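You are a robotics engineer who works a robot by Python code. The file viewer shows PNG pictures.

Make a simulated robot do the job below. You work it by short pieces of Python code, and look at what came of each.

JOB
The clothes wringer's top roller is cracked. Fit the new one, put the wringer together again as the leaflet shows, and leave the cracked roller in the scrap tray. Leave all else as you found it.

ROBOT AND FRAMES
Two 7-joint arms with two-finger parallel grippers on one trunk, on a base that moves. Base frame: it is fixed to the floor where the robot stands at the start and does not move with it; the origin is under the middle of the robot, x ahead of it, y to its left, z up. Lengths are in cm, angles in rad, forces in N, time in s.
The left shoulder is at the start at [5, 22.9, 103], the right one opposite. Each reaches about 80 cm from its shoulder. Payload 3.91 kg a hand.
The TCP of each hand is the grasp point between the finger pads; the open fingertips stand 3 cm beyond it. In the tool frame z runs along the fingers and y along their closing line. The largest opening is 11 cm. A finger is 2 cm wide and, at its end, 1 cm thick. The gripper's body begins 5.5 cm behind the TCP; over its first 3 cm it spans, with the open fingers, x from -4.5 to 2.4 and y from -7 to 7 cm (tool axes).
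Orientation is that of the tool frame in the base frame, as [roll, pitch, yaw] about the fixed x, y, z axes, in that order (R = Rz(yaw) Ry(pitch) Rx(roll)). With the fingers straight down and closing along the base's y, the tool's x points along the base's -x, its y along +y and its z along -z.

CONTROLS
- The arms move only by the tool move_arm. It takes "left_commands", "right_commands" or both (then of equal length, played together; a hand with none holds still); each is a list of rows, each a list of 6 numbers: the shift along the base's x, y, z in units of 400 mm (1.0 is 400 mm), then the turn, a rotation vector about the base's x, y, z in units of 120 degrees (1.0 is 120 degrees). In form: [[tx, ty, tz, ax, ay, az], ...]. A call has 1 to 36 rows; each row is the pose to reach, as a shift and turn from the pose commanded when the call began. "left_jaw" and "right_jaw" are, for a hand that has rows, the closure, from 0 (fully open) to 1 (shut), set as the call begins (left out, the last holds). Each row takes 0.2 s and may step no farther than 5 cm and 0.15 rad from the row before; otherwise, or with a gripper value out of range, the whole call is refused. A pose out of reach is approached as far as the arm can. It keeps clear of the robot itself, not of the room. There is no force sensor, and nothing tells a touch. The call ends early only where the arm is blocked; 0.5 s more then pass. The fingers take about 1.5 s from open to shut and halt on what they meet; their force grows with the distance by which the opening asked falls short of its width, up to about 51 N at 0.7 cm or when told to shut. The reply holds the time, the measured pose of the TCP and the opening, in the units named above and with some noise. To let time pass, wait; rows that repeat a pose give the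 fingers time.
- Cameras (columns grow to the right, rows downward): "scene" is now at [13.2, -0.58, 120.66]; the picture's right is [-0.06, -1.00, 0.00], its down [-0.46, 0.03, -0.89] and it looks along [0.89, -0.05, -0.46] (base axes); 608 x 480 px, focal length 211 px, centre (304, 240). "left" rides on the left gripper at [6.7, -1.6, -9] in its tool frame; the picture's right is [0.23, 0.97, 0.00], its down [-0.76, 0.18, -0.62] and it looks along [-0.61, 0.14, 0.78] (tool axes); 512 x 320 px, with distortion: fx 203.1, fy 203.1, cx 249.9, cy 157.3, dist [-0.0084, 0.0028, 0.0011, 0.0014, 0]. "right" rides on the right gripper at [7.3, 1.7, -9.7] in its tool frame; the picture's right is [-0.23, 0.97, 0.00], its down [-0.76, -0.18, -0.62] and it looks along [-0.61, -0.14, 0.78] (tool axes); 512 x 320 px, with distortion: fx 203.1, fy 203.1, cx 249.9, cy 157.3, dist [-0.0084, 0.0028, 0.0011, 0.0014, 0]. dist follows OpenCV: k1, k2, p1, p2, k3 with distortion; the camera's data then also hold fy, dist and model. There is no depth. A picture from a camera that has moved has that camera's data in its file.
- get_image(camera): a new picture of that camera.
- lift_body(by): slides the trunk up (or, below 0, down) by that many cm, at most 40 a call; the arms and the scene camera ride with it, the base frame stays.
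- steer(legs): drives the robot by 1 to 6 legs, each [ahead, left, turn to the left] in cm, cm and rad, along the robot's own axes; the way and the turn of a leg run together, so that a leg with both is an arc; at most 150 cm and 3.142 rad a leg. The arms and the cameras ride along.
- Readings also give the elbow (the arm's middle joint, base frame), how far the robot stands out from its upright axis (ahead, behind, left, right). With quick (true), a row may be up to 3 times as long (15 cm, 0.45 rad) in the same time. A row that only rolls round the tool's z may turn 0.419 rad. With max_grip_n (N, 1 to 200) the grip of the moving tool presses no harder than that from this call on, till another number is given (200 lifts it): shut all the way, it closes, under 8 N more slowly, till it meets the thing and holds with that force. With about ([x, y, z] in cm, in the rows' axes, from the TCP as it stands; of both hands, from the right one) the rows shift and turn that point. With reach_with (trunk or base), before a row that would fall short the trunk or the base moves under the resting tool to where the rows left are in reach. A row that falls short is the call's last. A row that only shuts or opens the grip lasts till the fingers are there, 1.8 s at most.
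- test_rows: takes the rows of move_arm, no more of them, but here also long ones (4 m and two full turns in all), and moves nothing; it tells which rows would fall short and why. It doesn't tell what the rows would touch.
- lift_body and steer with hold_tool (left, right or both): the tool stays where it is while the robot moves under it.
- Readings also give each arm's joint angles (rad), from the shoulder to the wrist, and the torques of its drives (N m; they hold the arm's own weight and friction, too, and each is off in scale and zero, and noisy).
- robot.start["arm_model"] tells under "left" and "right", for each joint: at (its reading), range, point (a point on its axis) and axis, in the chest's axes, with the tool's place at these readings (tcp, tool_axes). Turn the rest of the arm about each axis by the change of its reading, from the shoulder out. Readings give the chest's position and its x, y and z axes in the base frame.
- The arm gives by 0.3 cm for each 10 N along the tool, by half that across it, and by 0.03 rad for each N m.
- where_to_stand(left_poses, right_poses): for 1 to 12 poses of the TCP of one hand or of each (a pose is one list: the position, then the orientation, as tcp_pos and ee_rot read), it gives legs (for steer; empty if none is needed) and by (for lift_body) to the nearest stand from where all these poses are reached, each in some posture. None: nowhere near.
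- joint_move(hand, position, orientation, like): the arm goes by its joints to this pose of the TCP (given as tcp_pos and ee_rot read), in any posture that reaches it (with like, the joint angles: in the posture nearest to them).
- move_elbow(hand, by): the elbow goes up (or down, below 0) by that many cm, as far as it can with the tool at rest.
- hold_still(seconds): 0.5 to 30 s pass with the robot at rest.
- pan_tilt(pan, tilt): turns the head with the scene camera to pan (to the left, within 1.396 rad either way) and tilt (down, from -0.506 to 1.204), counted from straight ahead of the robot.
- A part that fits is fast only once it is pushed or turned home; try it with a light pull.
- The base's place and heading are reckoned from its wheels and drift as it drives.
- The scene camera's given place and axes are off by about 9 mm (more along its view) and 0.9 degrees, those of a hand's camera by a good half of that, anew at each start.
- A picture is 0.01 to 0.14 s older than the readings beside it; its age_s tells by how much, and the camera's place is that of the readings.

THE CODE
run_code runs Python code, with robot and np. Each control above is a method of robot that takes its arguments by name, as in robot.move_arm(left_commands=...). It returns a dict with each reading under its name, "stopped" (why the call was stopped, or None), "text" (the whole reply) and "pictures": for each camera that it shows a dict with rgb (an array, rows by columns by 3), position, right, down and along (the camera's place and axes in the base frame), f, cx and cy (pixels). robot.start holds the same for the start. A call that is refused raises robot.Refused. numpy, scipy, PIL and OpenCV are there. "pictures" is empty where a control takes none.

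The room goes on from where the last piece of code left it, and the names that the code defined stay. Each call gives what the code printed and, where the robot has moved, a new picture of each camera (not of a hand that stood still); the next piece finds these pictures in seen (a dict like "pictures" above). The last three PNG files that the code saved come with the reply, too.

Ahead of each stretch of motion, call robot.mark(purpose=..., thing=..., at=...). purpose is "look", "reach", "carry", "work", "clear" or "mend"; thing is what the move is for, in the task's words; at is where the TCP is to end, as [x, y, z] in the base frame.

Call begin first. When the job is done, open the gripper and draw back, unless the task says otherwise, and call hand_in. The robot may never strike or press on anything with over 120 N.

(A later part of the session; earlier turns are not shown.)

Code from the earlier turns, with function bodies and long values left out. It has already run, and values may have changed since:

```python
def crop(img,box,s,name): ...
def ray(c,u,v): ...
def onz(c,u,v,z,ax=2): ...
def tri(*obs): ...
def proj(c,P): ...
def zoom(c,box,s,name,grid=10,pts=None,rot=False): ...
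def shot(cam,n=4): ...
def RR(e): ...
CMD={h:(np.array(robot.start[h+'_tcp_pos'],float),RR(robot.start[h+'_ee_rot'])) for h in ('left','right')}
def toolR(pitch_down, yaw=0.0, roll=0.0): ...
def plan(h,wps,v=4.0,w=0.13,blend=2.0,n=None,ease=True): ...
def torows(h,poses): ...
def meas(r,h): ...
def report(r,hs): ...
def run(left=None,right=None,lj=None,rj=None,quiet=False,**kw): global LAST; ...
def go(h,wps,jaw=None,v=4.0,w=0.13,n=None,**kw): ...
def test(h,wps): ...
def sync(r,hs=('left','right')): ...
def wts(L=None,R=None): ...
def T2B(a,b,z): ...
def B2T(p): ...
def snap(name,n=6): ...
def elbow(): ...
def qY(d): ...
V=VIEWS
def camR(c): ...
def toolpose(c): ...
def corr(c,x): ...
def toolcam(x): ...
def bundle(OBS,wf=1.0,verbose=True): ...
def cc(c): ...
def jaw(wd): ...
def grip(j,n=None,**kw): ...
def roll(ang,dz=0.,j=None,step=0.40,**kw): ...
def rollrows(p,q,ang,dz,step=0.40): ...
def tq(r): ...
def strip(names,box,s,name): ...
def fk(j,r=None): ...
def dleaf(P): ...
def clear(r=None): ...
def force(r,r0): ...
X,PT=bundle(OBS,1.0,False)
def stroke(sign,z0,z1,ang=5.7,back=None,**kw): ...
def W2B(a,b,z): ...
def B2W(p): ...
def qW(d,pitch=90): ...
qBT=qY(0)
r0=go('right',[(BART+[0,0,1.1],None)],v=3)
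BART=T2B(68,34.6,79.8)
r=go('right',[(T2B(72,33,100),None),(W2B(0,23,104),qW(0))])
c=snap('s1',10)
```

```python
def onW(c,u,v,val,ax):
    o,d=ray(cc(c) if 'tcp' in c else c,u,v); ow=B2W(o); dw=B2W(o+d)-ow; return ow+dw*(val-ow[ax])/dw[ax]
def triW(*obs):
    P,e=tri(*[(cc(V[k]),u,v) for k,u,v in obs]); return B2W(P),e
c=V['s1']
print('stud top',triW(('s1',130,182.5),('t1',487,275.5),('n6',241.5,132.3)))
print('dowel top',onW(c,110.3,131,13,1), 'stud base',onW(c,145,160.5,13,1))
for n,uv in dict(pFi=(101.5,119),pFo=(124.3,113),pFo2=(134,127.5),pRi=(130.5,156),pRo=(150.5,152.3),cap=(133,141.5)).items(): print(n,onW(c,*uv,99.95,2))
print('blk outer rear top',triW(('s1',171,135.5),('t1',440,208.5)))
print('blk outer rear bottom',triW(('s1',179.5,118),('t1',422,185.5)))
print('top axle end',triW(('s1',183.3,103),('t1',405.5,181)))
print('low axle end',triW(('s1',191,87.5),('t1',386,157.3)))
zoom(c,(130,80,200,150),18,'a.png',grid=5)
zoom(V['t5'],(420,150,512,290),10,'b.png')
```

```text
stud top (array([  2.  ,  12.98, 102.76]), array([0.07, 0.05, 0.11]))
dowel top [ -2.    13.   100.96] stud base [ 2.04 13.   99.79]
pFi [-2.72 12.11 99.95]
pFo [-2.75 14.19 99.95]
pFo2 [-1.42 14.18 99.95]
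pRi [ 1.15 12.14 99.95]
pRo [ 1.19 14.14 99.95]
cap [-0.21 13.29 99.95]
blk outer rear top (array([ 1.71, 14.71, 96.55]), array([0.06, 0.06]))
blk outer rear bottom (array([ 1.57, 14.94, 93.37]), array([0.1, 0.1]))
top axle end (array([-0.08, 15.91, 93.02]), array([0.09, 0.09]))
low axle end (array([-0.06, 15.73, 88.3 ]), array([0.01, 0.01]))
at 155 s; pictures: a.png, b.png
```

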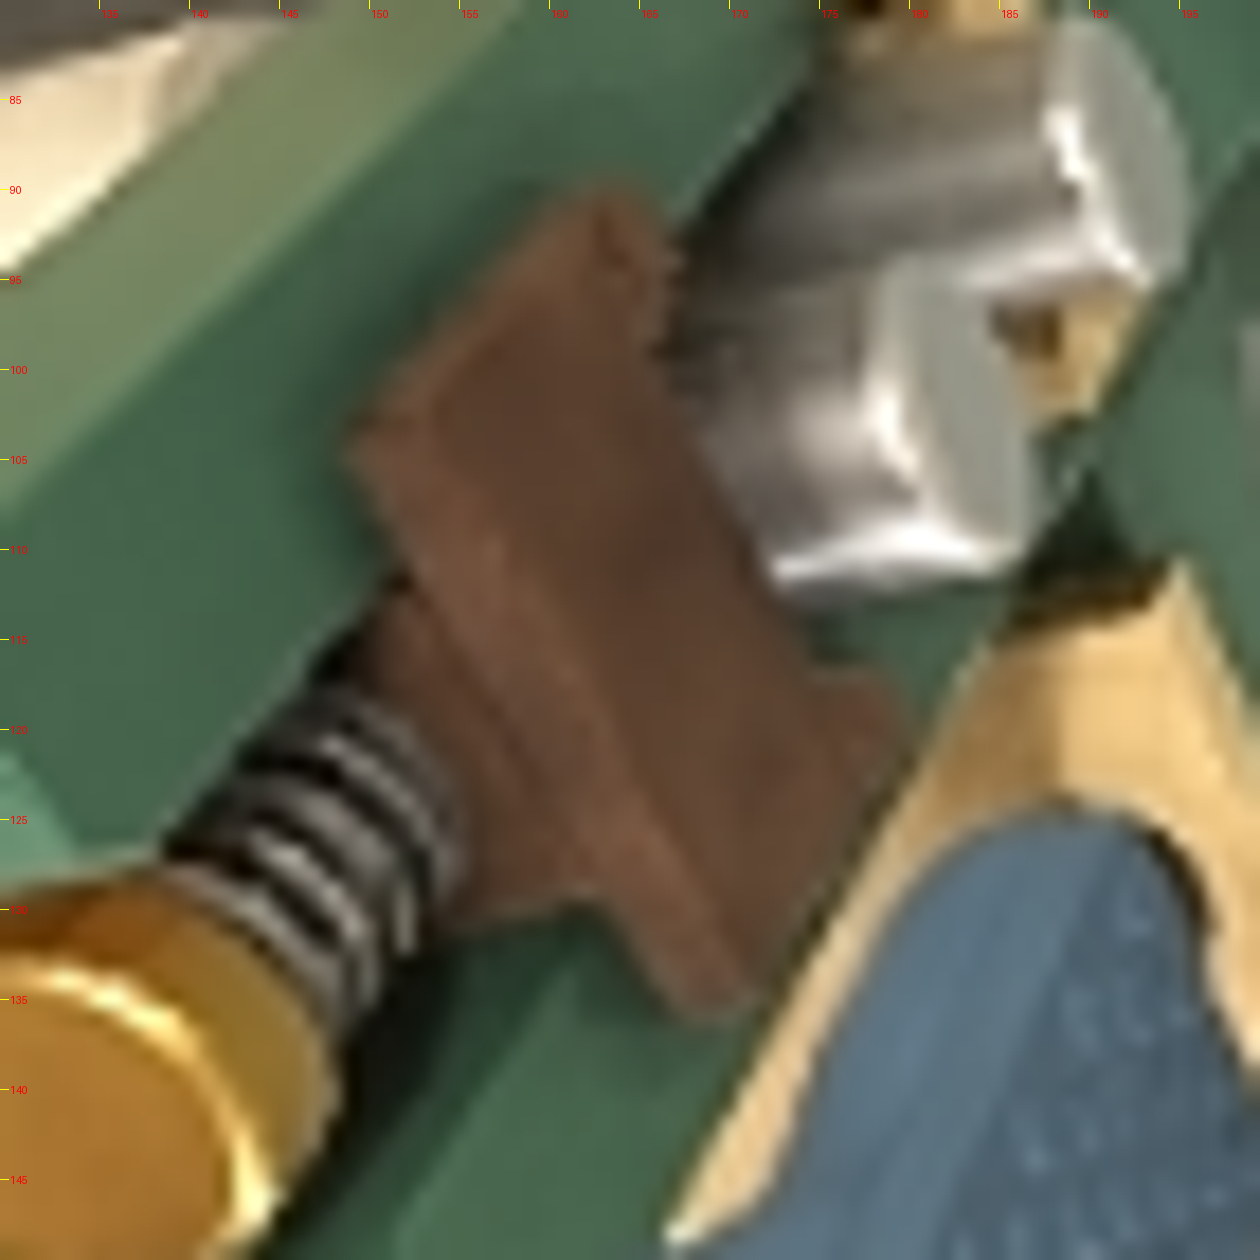

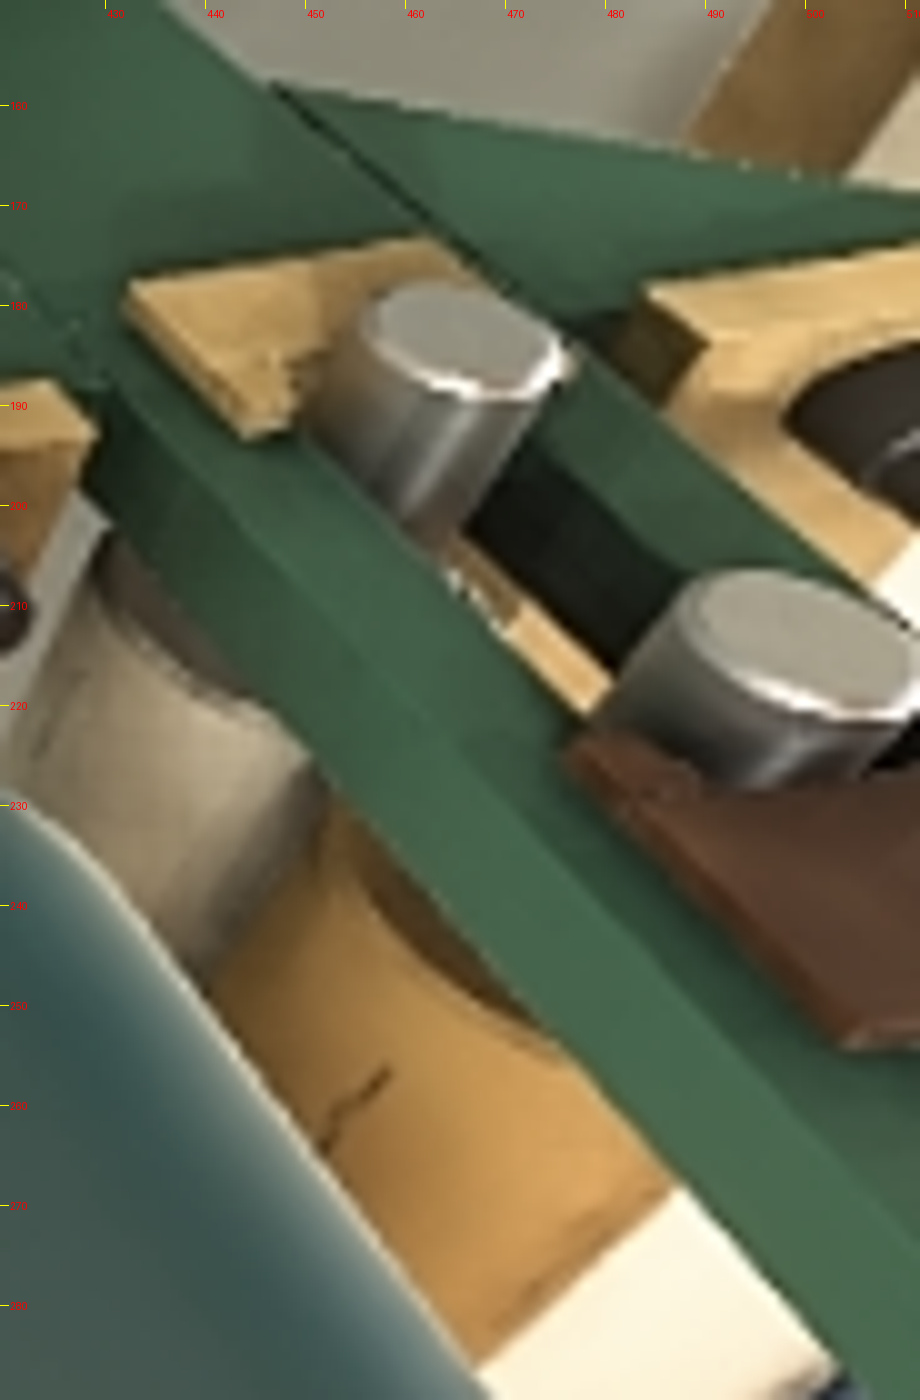

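```python
def boxpts(a,b,z): return [W2B(x,y,w) for x in a for y in b for w in z]
robot.mark(purpose='reach',thing='left bearing block',at=list(W2B(0,13,98.4)))
r=go('right',[(W2B(0,20,106.5),None),(W2B(0,13,106.5),None),(W2B(0,13,104),None)],jaw=jaw(4.4),v=2.5)
c=snap('s2',10); zoom(c,(170,30,320,170),8,'a.png',pts=proj(cc(c),[W2B(0,13,99.8)]+boxpts((-2.7,),(12,14),(99.8,))+boxpts((-1.8,1.8),(11.3,14.7),(96.6,))))
```

```text
right tcp [ 90.26  -1.01 103.9 ] err [-0.08 -0.29 -0.1 ] roterr [-0.002, -0.001, -0.002] w 4.39 j [ 1.72  1.09 -1.92  1.39 -1.46  1.36 -2.23] tq [12.33 -2.09  7.33 -1.36  0.21  0.01 -0.1 ]
t 156.8 stopped None chest [24.75, 8.27, 127.14]
at 157 s; pictures: scene, right, a.png
```

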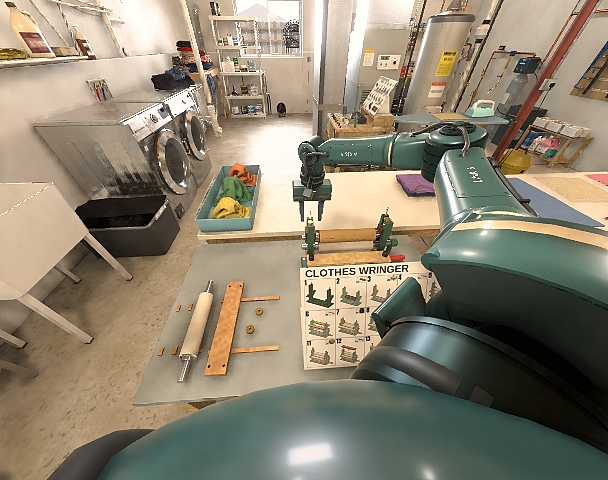

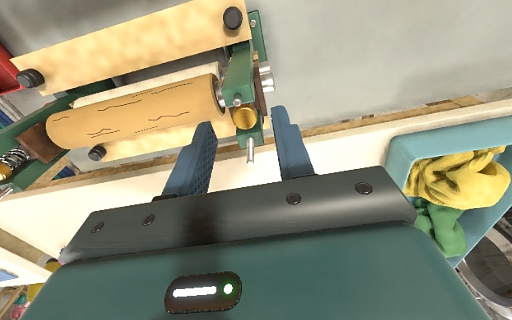

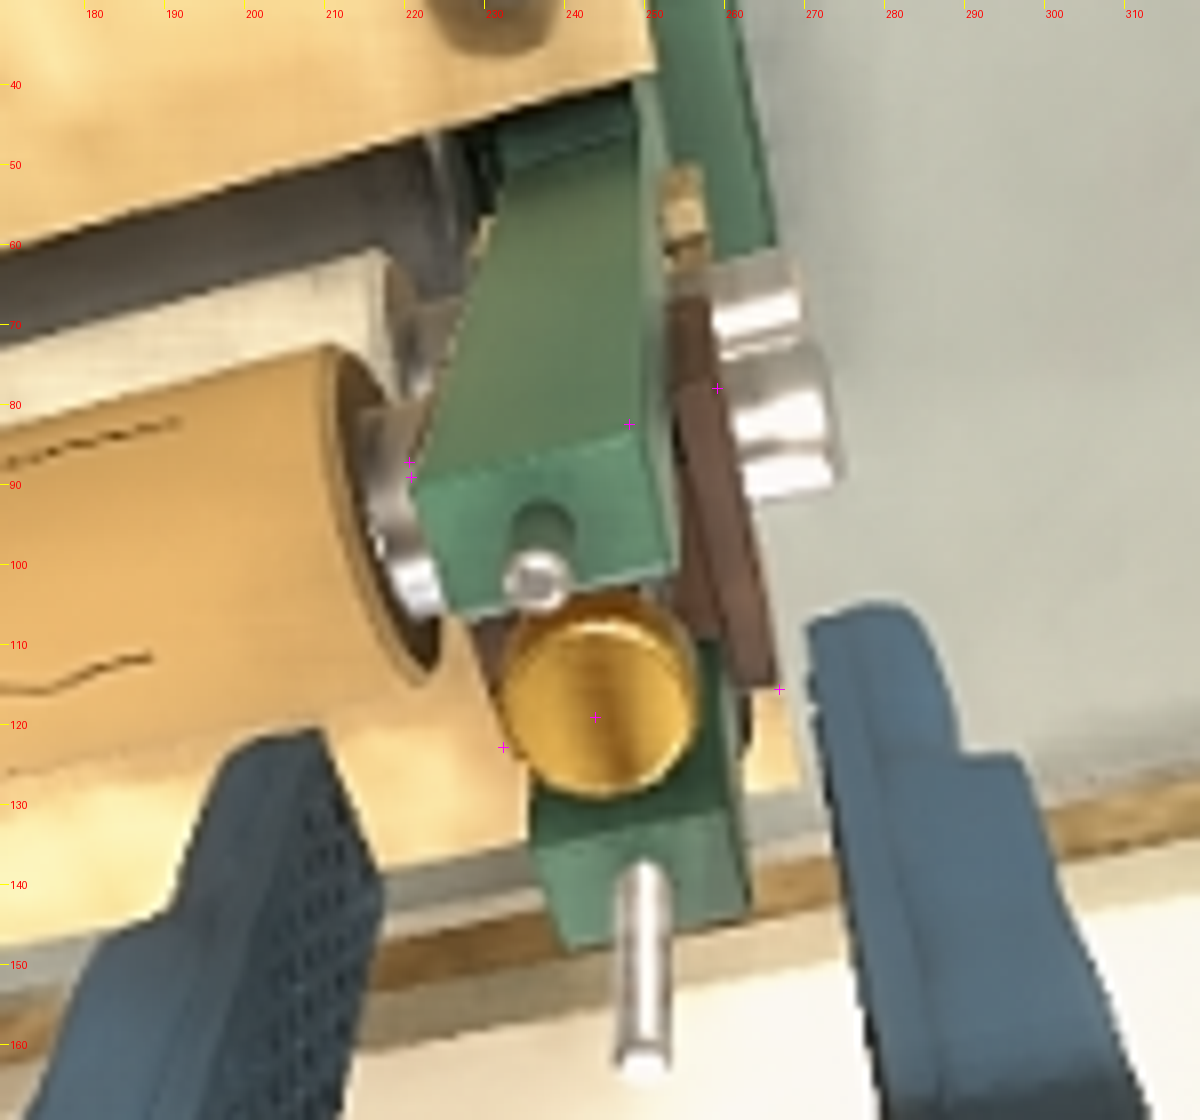

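```python
BL=W2B(0,13.05,98.4)
r=go('right',[(BL,None)],v=2.0); print(B2W(r['right_tcp_pos']))
c=snap('s3',8); zoom(c,(170,50,320,190),8,'a.png')
```

```text
right tcp [90.33 -0.86 98.37] err [-0.02 -0.19 -0.03] roterr [-0.002, -0.001, 0.001] w 4.39 j [ 1.6   1.06 -1.94  1.34 -1.48  1.24 -2.24] tq [11.56 -0.8   6.51 -1.3   0.15 -0.1  -0.05]
t 157.8 stopped None chest [24.75, 8.28, 127.15]
[-0.01 12.86 98.37]
at 158 s; pictures: scene, right, a.png
```

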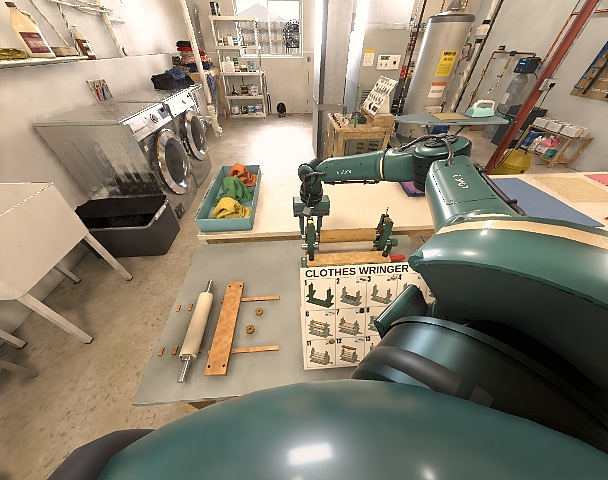

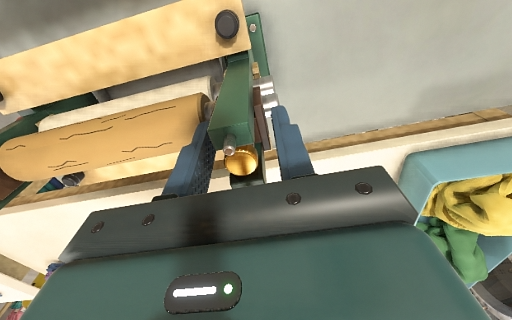

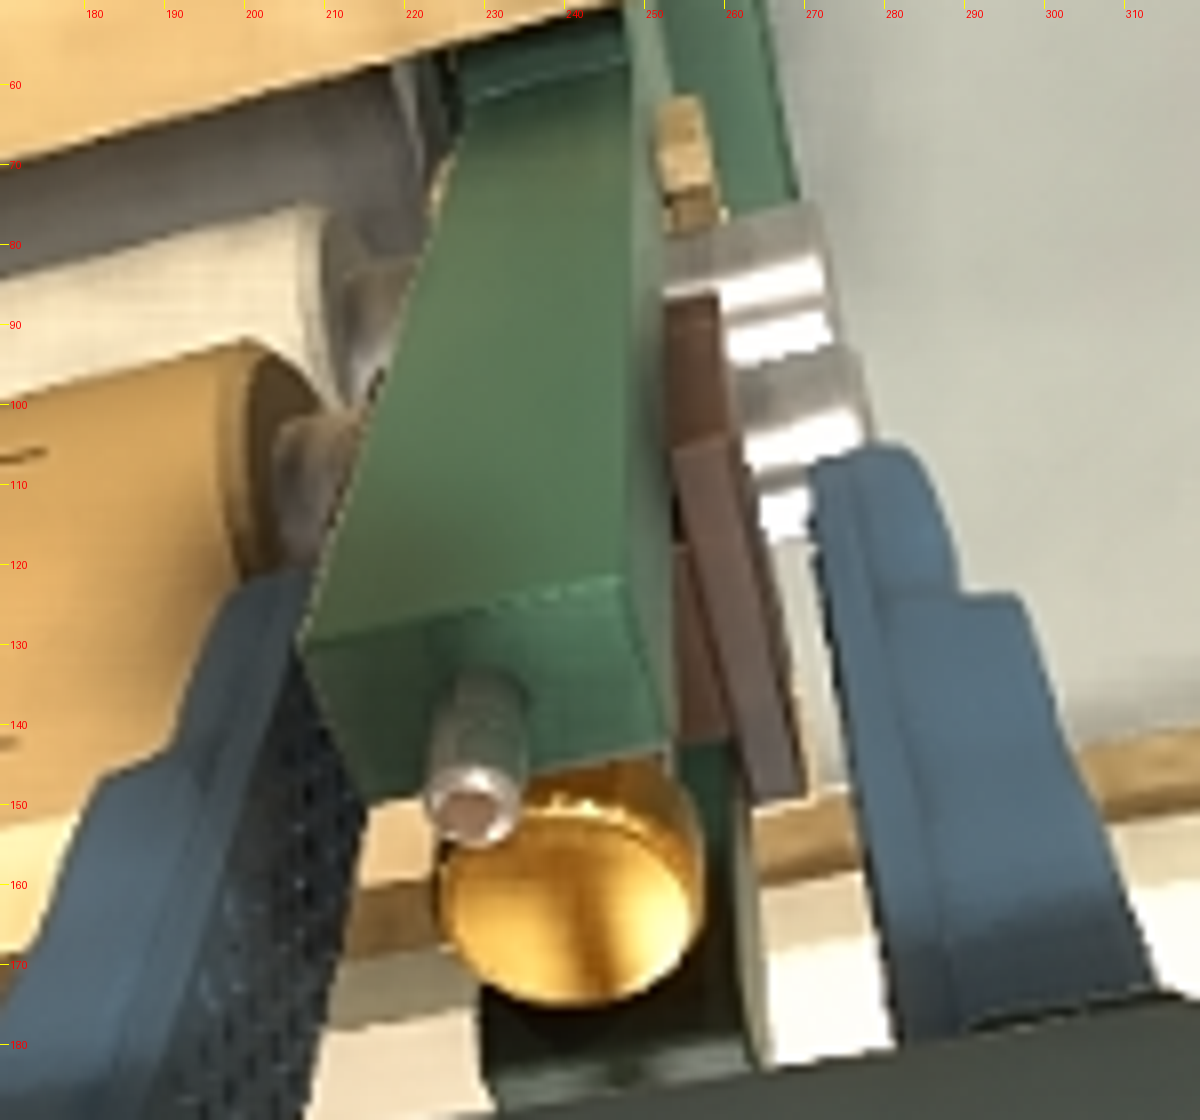

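```python
r1=grip(1.0,max_grip_n=30); c=snap('s4',8); zoom(c,(170,50,320,190),8,'a.png'); print(B2W(r1['right_tcp_pos']))
robot.mark(purpose='carry',thing='left bearing block',at=list(T2B(84,21,81)))
r=go('right',[(BL+[0,0,0.8],None)],v=0.5); F=force(r,r1); print(F)
if F[2]>-10:
    r=go('right',[(BL+[0,0,7.5],None)],v=1.3); print(force(r,r1)); print(B2W(r['right_tcp_pos']))
c=snap('s5',8); zoom(c,(170,50,320,190),8,'b.png')
```

```text
right tcp [90.3  -0.82 98.32] err [-0.05 -0.15 -0.08] roterr [-0.003, -0.002, 0.002] w 3.39 j [ 1.6   1.05 -1.94  1.34 -1.48  1.24 -2.23] tq [12.71 -0.57  6.79 -1.13  0.09  0.13 -0.02]
t 158.8 stopped None chest [24.76, 8.28, 127.14]
[-0.04 12.9  98.32]
right tcp [90.47 -0.73 99.17] err [ 0.12 -0.06 -0.03] roterr [-0.005, -0.002, 0.002] w 3.39 j [ 1.61  1.06 -1.93  1.35 -1.48  1.26 -2.23] tq [13.45 -0.51  7.21 -1.03  0.18  0.1  -0.09]
t 159.7 stopped None chest [24.75, 8.28, 127.14]
[ 0.5   0.11 -1.88]
right tcp [ 90.29  -0.69 106.01] err [-0.06 -0.02  0.11] roterr [-0.003, -0.004, 0.002] w 3.39 j [ 1.77  1.08 -1.94  1.39 -1.45  1.41 -2.23] tq [13.07 -2.69  7.53 -1.58  0.24  0.15 -0.12]
t 161.4 stopped None chest [24.75, 8.29, 127.18]
[-2.45 -3.76  0.97]
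[ -0.06  13.03 106.01]
at 161 s; pictures: scene, right, a.png, b.png
```

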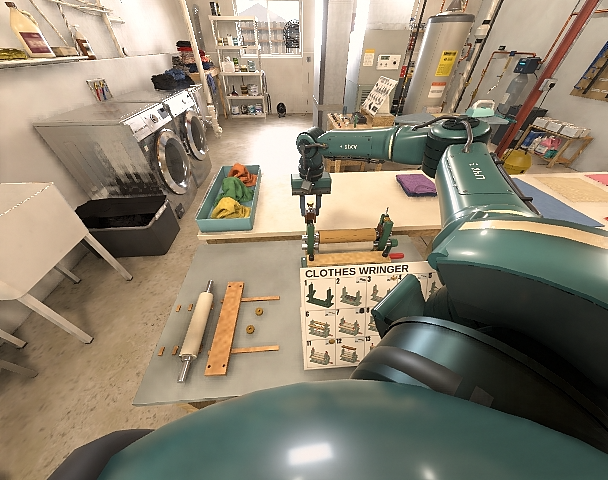

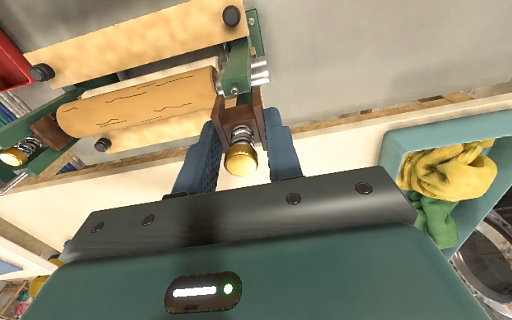

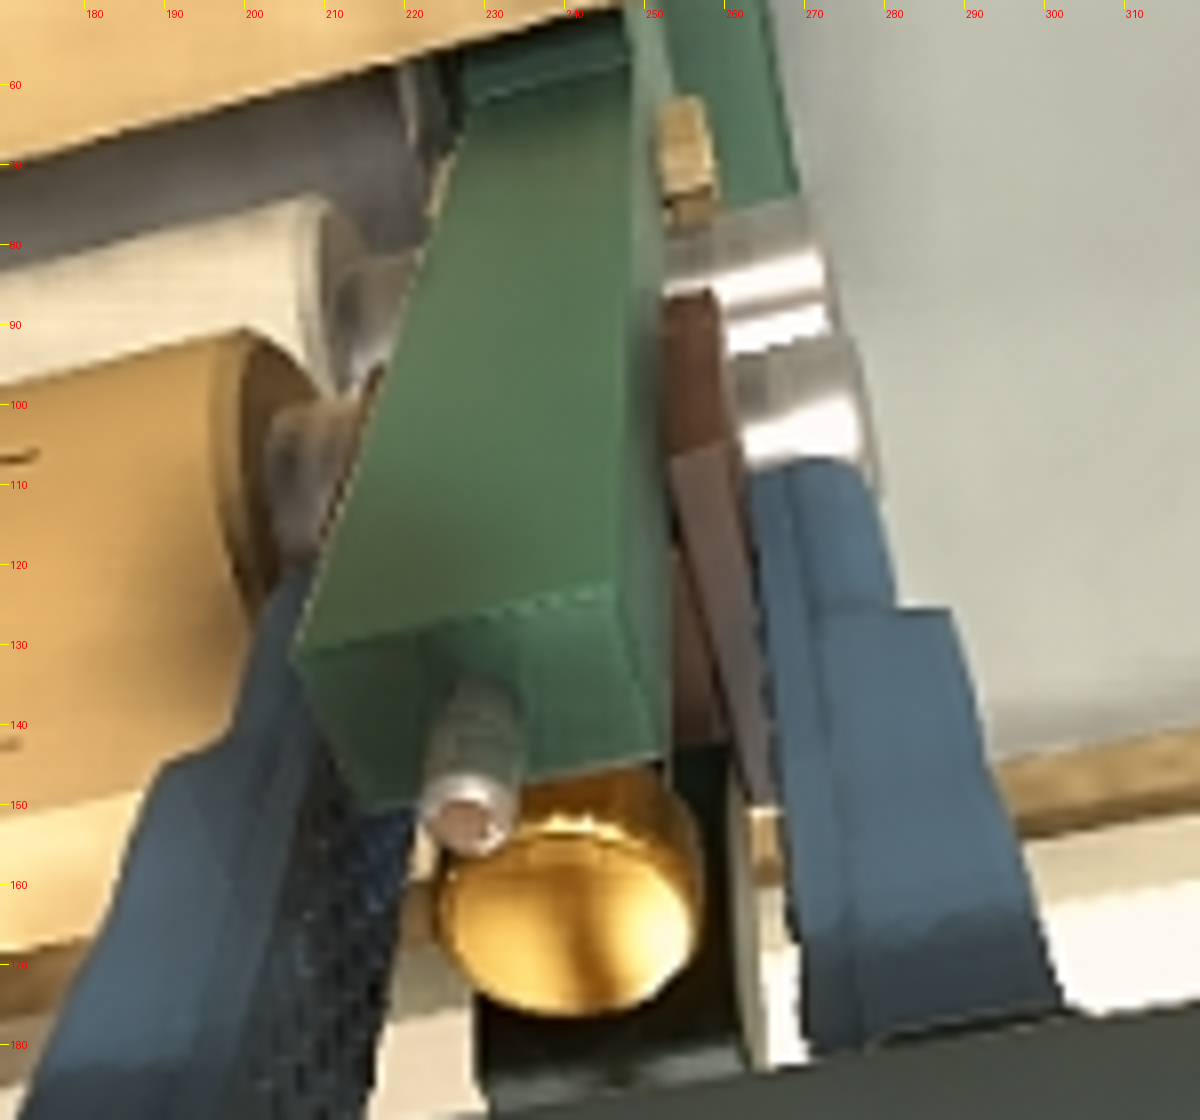

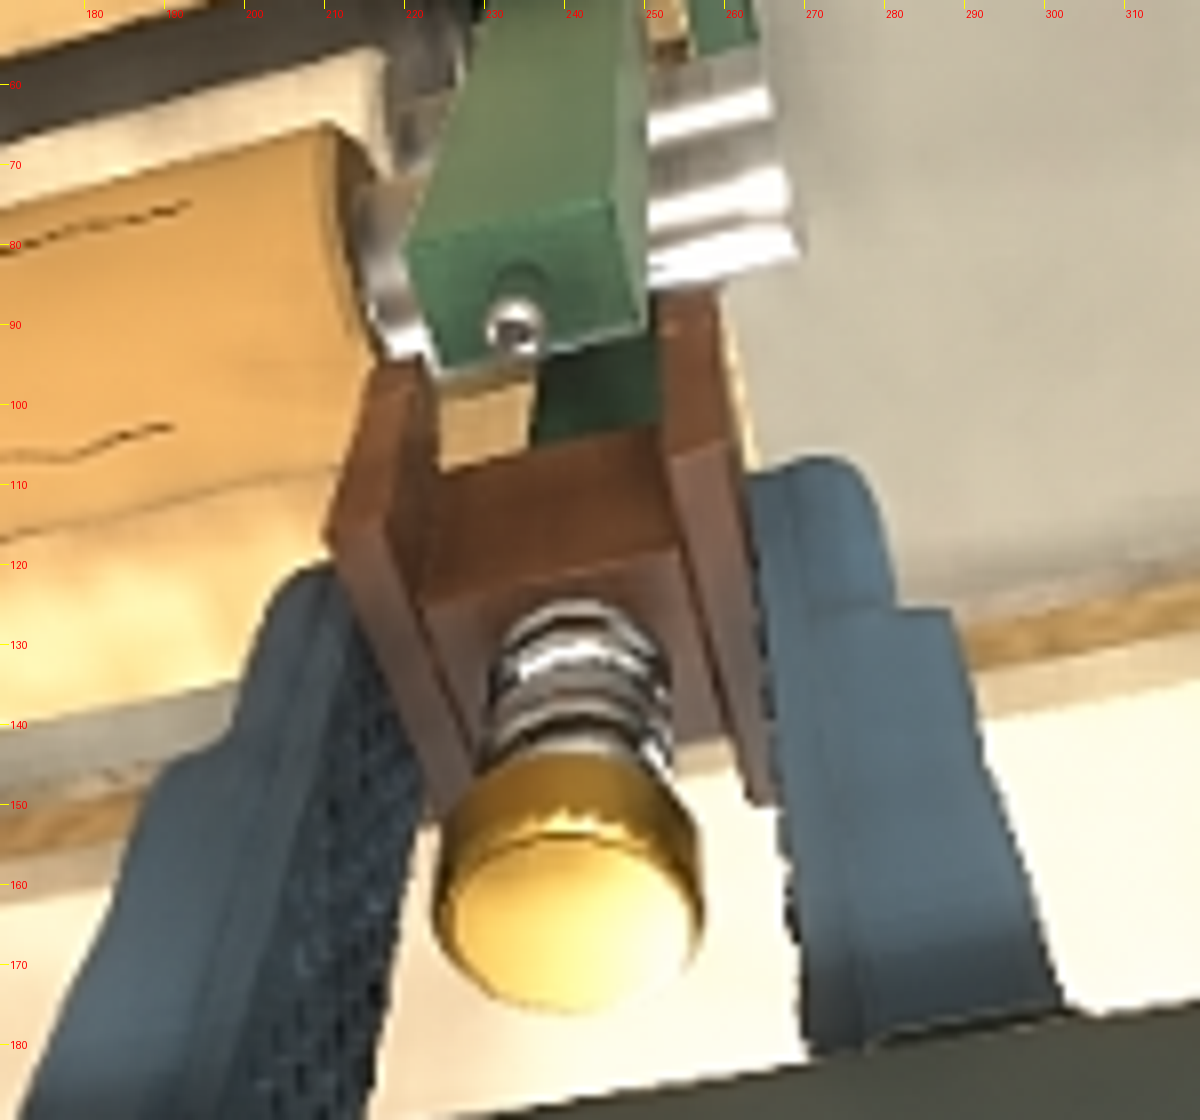

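```python
STL=T2B(81.5,19.5,81.0)
robot.mark(purpose='carry',thing='left bearing block',at=list(STL))
r0=go('right',[(BL+[0,0,10.8],None),(W2B(-2,18,109.5),None),(T2B(83,19,103),None),(T2B(81.5,19.5,92),None)],v=2.6); clear()
c=snap('s6',4); zoom(c,(170,50,320,190),6,'b.png')
```

```text
right tcp [82.85 12.48 92.04] err [-0.01 -0.03  0.04] roterr [0.002, -0.004, 0.001] w 3.39 j [ 1.49  0.76 -1.99  1.41 -1.56  1.09 -1.84] tq [15.67  0.77  6.82 -0.64  0.13  0.02 -0.03]
t 164.4 stopped None chest [24.94, 8.11, 127.41]
S [ 42.2   -4.76 127.41] E [ 73.12  -6.04 124.71] W [ 81.55  19.35 111.01] axis-to-leaflet upper 23.4 fore 16.5
at 164 s; pictures: scene, right, b.png
```

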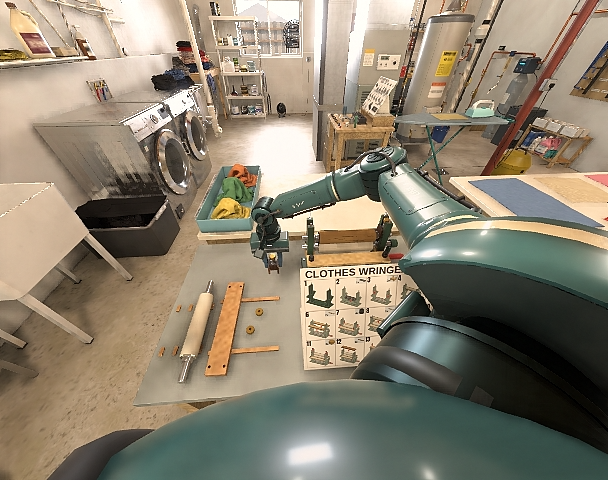

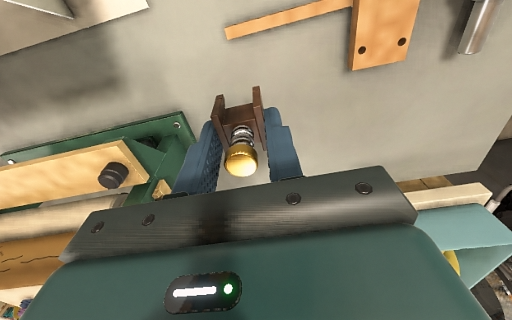

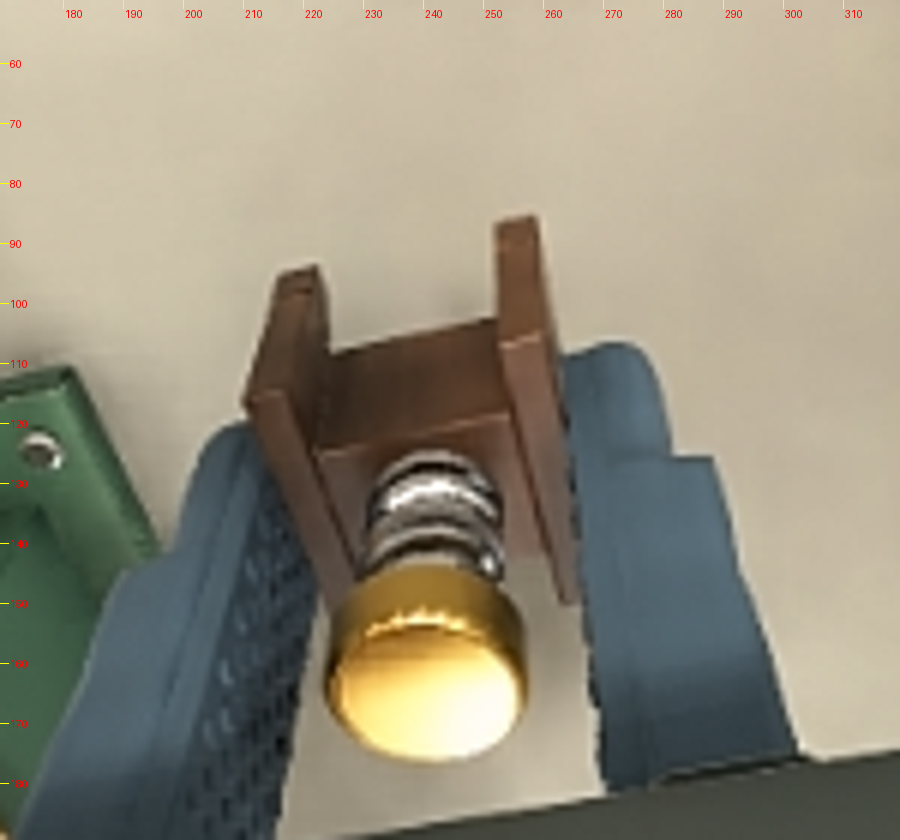

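```python
TC=toolcam(X)
for uv,y in (((259.3,105.7),1.7),((258.7,85.5),1.7),((210.3,117),-1.7),((215.5,95),-1.7),((253,107),1.15),((252,86.8),1.15),((216.3,114.5),-1.15),((222.3,93.8),-1.15)): print(uv,onz(TC,*uv,y,1))
print('cap',onz(TC,240.5,165,0,0))
def touch(target,start=0.9,step=0.3,fmin=3.5,maxn=4,v=3.0):
    r0=go('right',[(target+[0,0,start],None)],v=v,quiet=True); clear(); e0=r0['right_tcp_pos'][2]-CMD['right'][0][2]
    for i in range(maxn):
        r=go('right',[(target-[0,0,step*i],None)],v=0.6,quiet=True); F=force(r,r0)
        print('cmd z %.2f'%CMD['right'][0][2],'tcp',r['right_tcp_pos'],'e0 %.2f'%e0,'F',F)
        if F[2]>fmin or r['stopped']: break
    return r,F
r,F=touch(T2B(81.5,19.5,81.2),start=1.0)
c=snap('s7',6); zoom(c,(170,50,320,190),6,'b.png')
```

```text
(259.3, 105.7) [2.08 1.7  1.29]
(258.7, 85.5) [1.48 1.7  6.42]
(210.3, 117) [ 1.75 -1.7   1.91]
(215.5, 95) [ 1.99 -1.7   5.1 ]
(253, 107) [1.32 1.15 2.94]
(252, 86.8) [1.56 1.15 6.24]
(216.3, 114.5) [ 1.98 -1.15  1.59]
(222.3, 93.8) [ 1.96 -1.15  5.1 ]
cap [ 0.    0.07 -1.48]
S [ 42.19  -4.75 127.41] E [ 72.03  -2.96 118.98] W [ 81.55  19.28 101.13] axis-to-leaflet upper 17.6 fore 10.8
cmd z 81.20 tcp [82.92, 12.52, 81.16] e0 0.00 F [ 0.94  1.17 -3.2 ]
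cmd z 80.90 tcp [82.92, 12.53, 81.14] e0 0.00 F [-1.04 -0.96  4.69]
at 167 s; pictures: scene, right, b.png
```

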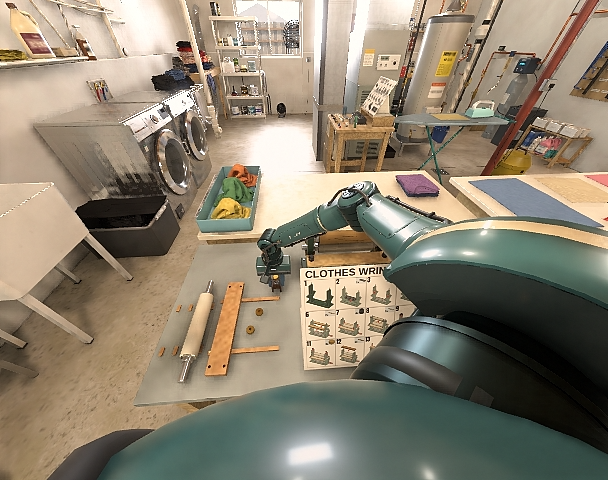

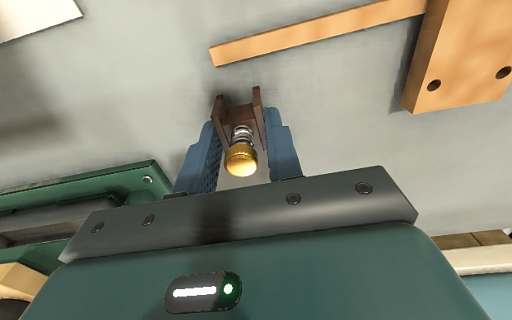

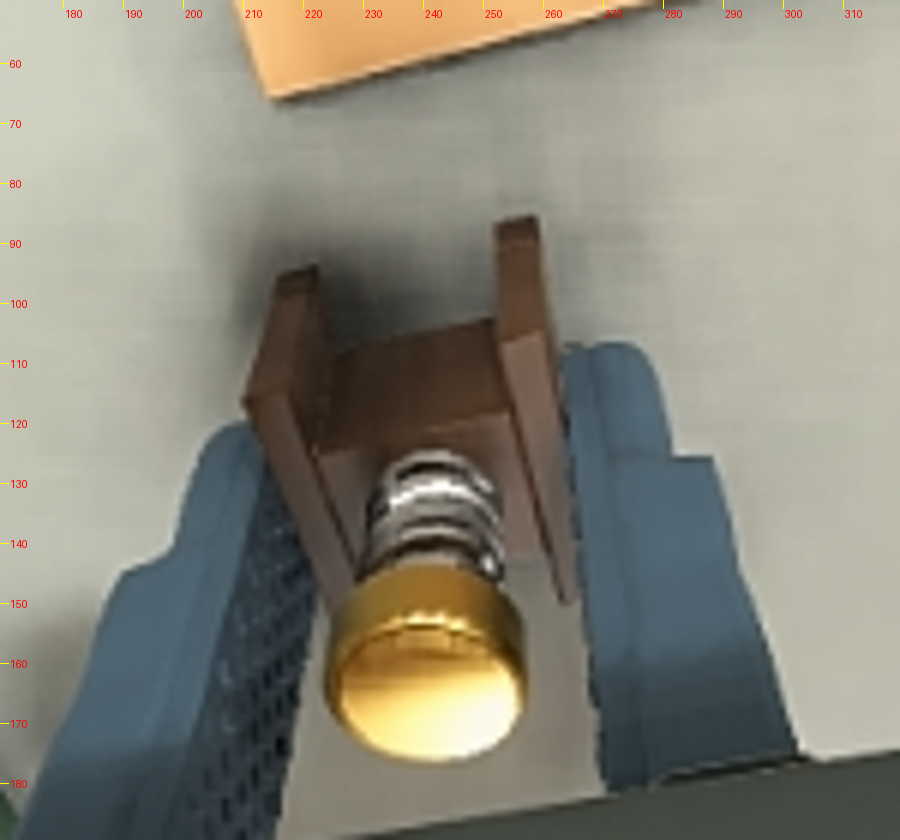

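```python
STL=T2B(81.5,19.5,81.14)
robot.mark(purpose='clear',thing='left bearing block',at=list(STL+[0,0,8]))
r=grip(jaw(4.5),quiet=True); snap('s8')
r=go('right',[(STL+[0,0,7],None)],v=2.5,quiet=True); c=snap('s9'); zoom(c,(170,30,320,170),6,'b.png')
robot.mark(purpose='reach',thing='right bearing block',at=list(W2B(0,-13,98.4)))
wp=[(T2B(82.5,19,104),None),(W2B(-4,14,109),None),(W2B(0,-7,107.5),None),(W2B(0,-13,106.7),None),(W2B(0,-13,104),None)]
test('right',wp)
r=go('right',wp); clear(); print(B2W(r['right_tcp_pos']))
c=snap('r2',10); zoom(c,(170,30,320,170),8,'a.png',pts=proj(cc(c),[W2B(0,-13,99.8)]+boxpts((-2.7,),(-12,-14),(99.8,))+boxpts((-1.8,1.8),(-11.3,-14.7),(96.6,))))
```

```text
every row is in reach
right tcp [ 88.77 -26.76 103.91] err [-0.03 -0.08 -0.09] roterr [0.0, -0.005, 0.001] w 4.5 j [ 1.68  1.59 -1.83  1.31 -1.54  1.42 -2.79] tq [ 7.   -1.34  7.49 -1.19  0.07  0.12 -0.12]
t 172.8 stopped None chest [24.81, 8.16, 127.58]
S [ 42.07  -4.72 127.58] E [ 62.32 -28.27 127.22] W [ 90.63 -19.12 122.9 ] axis-to-leaflet upper 26.5 fore 24.3
[ -0.02 -13.08 103.91]
at 173 s; pictures: scene, right, b.png, a.png
```

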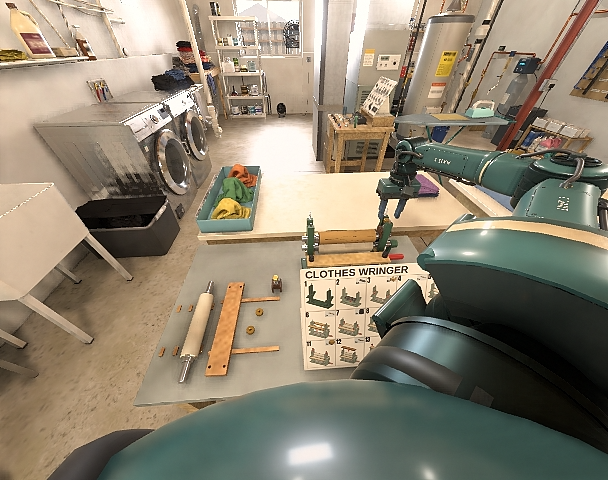

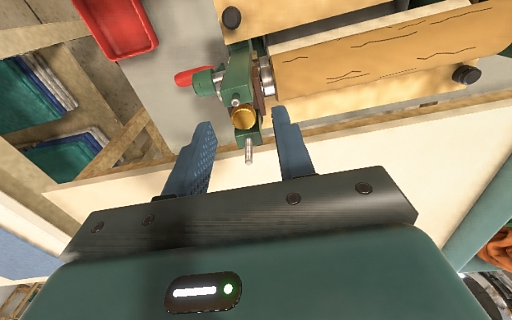

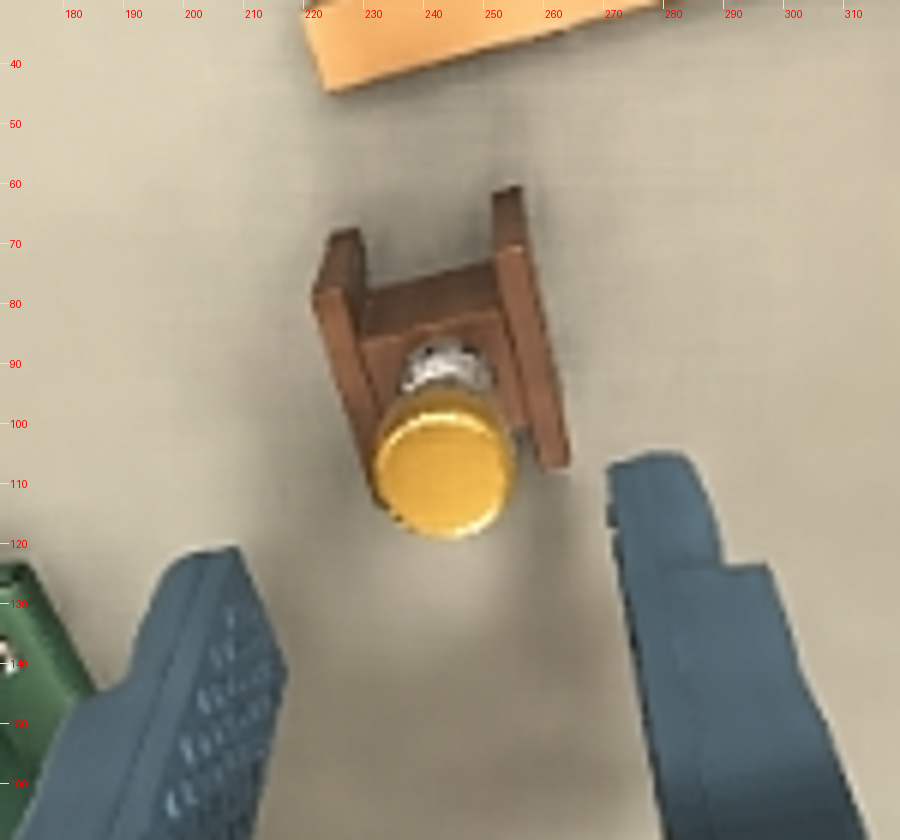

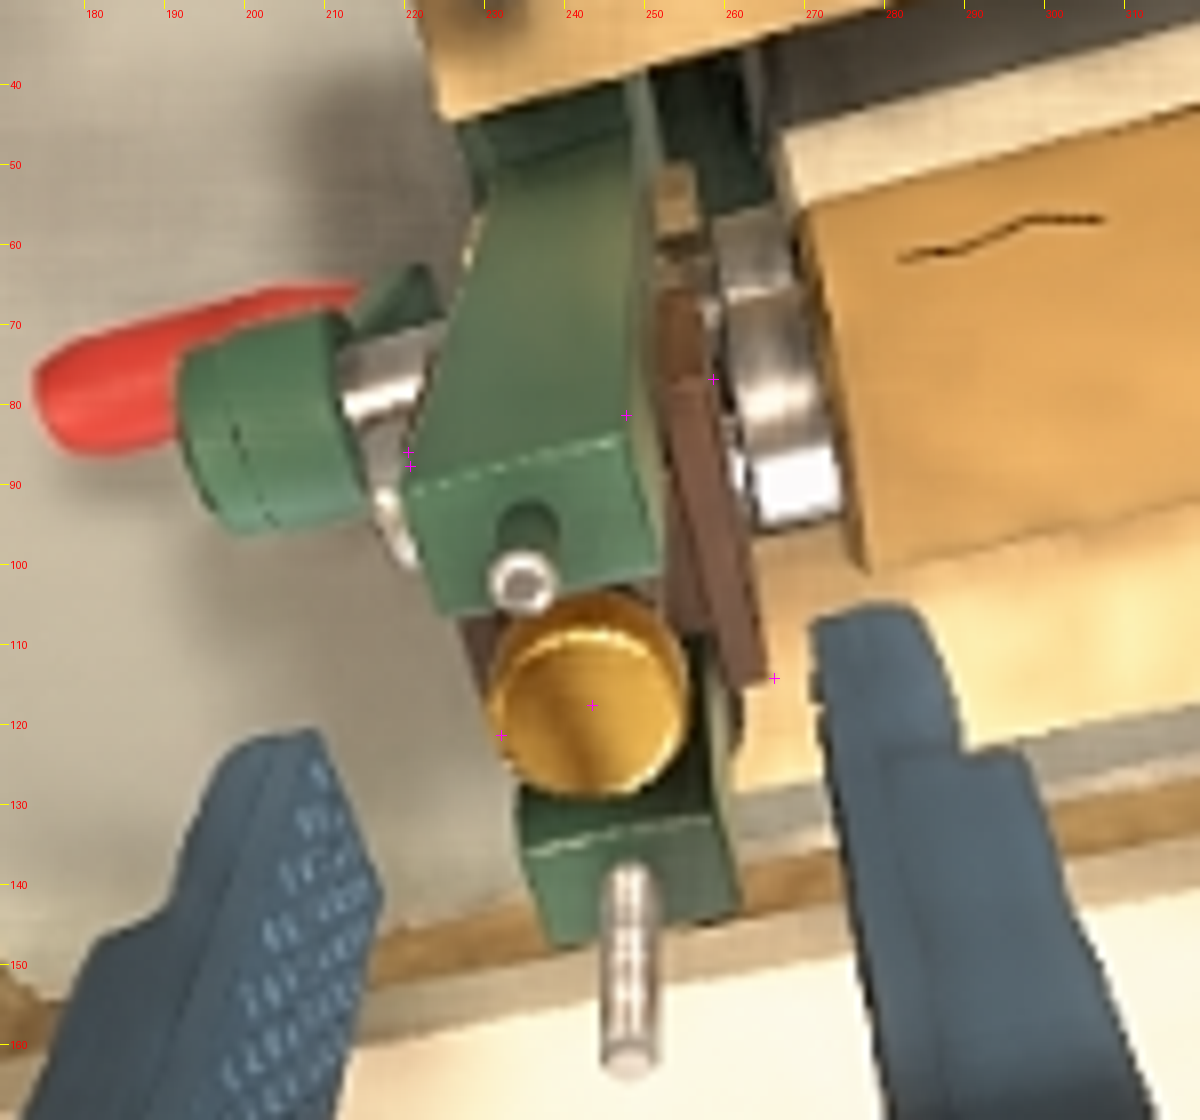

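```python
BR=W2B(0,-13.0,98.4)
r=go('right',[(BR,None)],v=2.0); print(B2W(r['right_tcp_pos'])); snap('r3',8)
r1=grip(1.0,max_grip_n=30); c=snap('r4',8); zoom(c,(170,50,320,190),7,'a.png'); print(B2W(r1['right_tcp_pos']))
STR=T2B(81.5,26.3,81.14)
robot.mark(purpose='carry',thing='right bearing block',at=list(STR))
r=go('right',[(BR+[0,0,0.8],None)],v=0.5); F=force(r,r1); print(F)
if F[2]>-10 and 3.1<r['right_width']<3.7:
    r=go('right',[(BR+[0,0,7.5],None)],v=1.3); print(force(r,r1)); print(B2W(r['right_tcp_pos']))
c=snap('r5',8); zoom(c,(170,50,320,190),7,'b.png'); clear()
```

```text
right tcp [ 88.8  -26.7   98.54] err [ 0.   -0.02  0.14] roterr [0.0, -0.004, 0.001] w 4.5 j [ 1.56  1.54 -1.91  1.26 -1.46  1.24 -2.8 ] tq [ 7.33  0.5   7.1  -0.99  0.08  0.09 -0.02]
t 174.1 stopped None chest [24.81, 8.16, 127.58]
[  0.01 -13.02  98.54]
right tcp [ 88.69 -26.73  98.47] err [-0.11 -0.05  0.07] roterr [0.0, -0.004, -0.002] w 3.42 j [ 1.56  1.54 -1.91  1.26 -1.46  1.24 -2.8 ] tq [ 6.61 -0.61  6.92 -1.09  0.17  0.08 -0.04]
t 175.2 stopped None chest [24.81, 8.15, 127.58]
[ -0.1  -13.06  98.47]
right tcp [ 88.83 -26.76  99.14] err [ 0.03 -0.08 -0.06] roterr [0.0, -0.005, 0.003] w 3.42 j [ 1.57  1.55 -1.89  1.27 -1.48  1.26 -2.8 ] tq [ 7.34  0.29  7.39 -1.29  0.11  0.16 -0.11]
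t 176.3 stopped None chest [24.82, 8.16, 127.57]
[ 1.39  1.06 -3.75]
right tcp [ 88.74 -26.77 105.81] err [-0.06 -0.09 -0.09] roterr [-0.001, -0.004, -0.002] w 3.42 j [ 1.66  1.59 -1.75  1.31 -1.55  1.48 -2.79] tq [ 6.41 -1.44  7.26 -0.65  0.12  0.02 -0.05]
t 178.1 stopped None chest [24.83, 8.16, 127.57]
[-0.67 -1.39  0.68]
[ -0.05 -13.1  105.81]
S [ 42.09  -4.72 127.57] E [ 62.19 -28.4  127.33] W [ 90.7  -19.17 124.88] axis-to-leaflet upper 26.6 fore 25.0
at 178 s; pictures: scene, right, a.png, b.png
```

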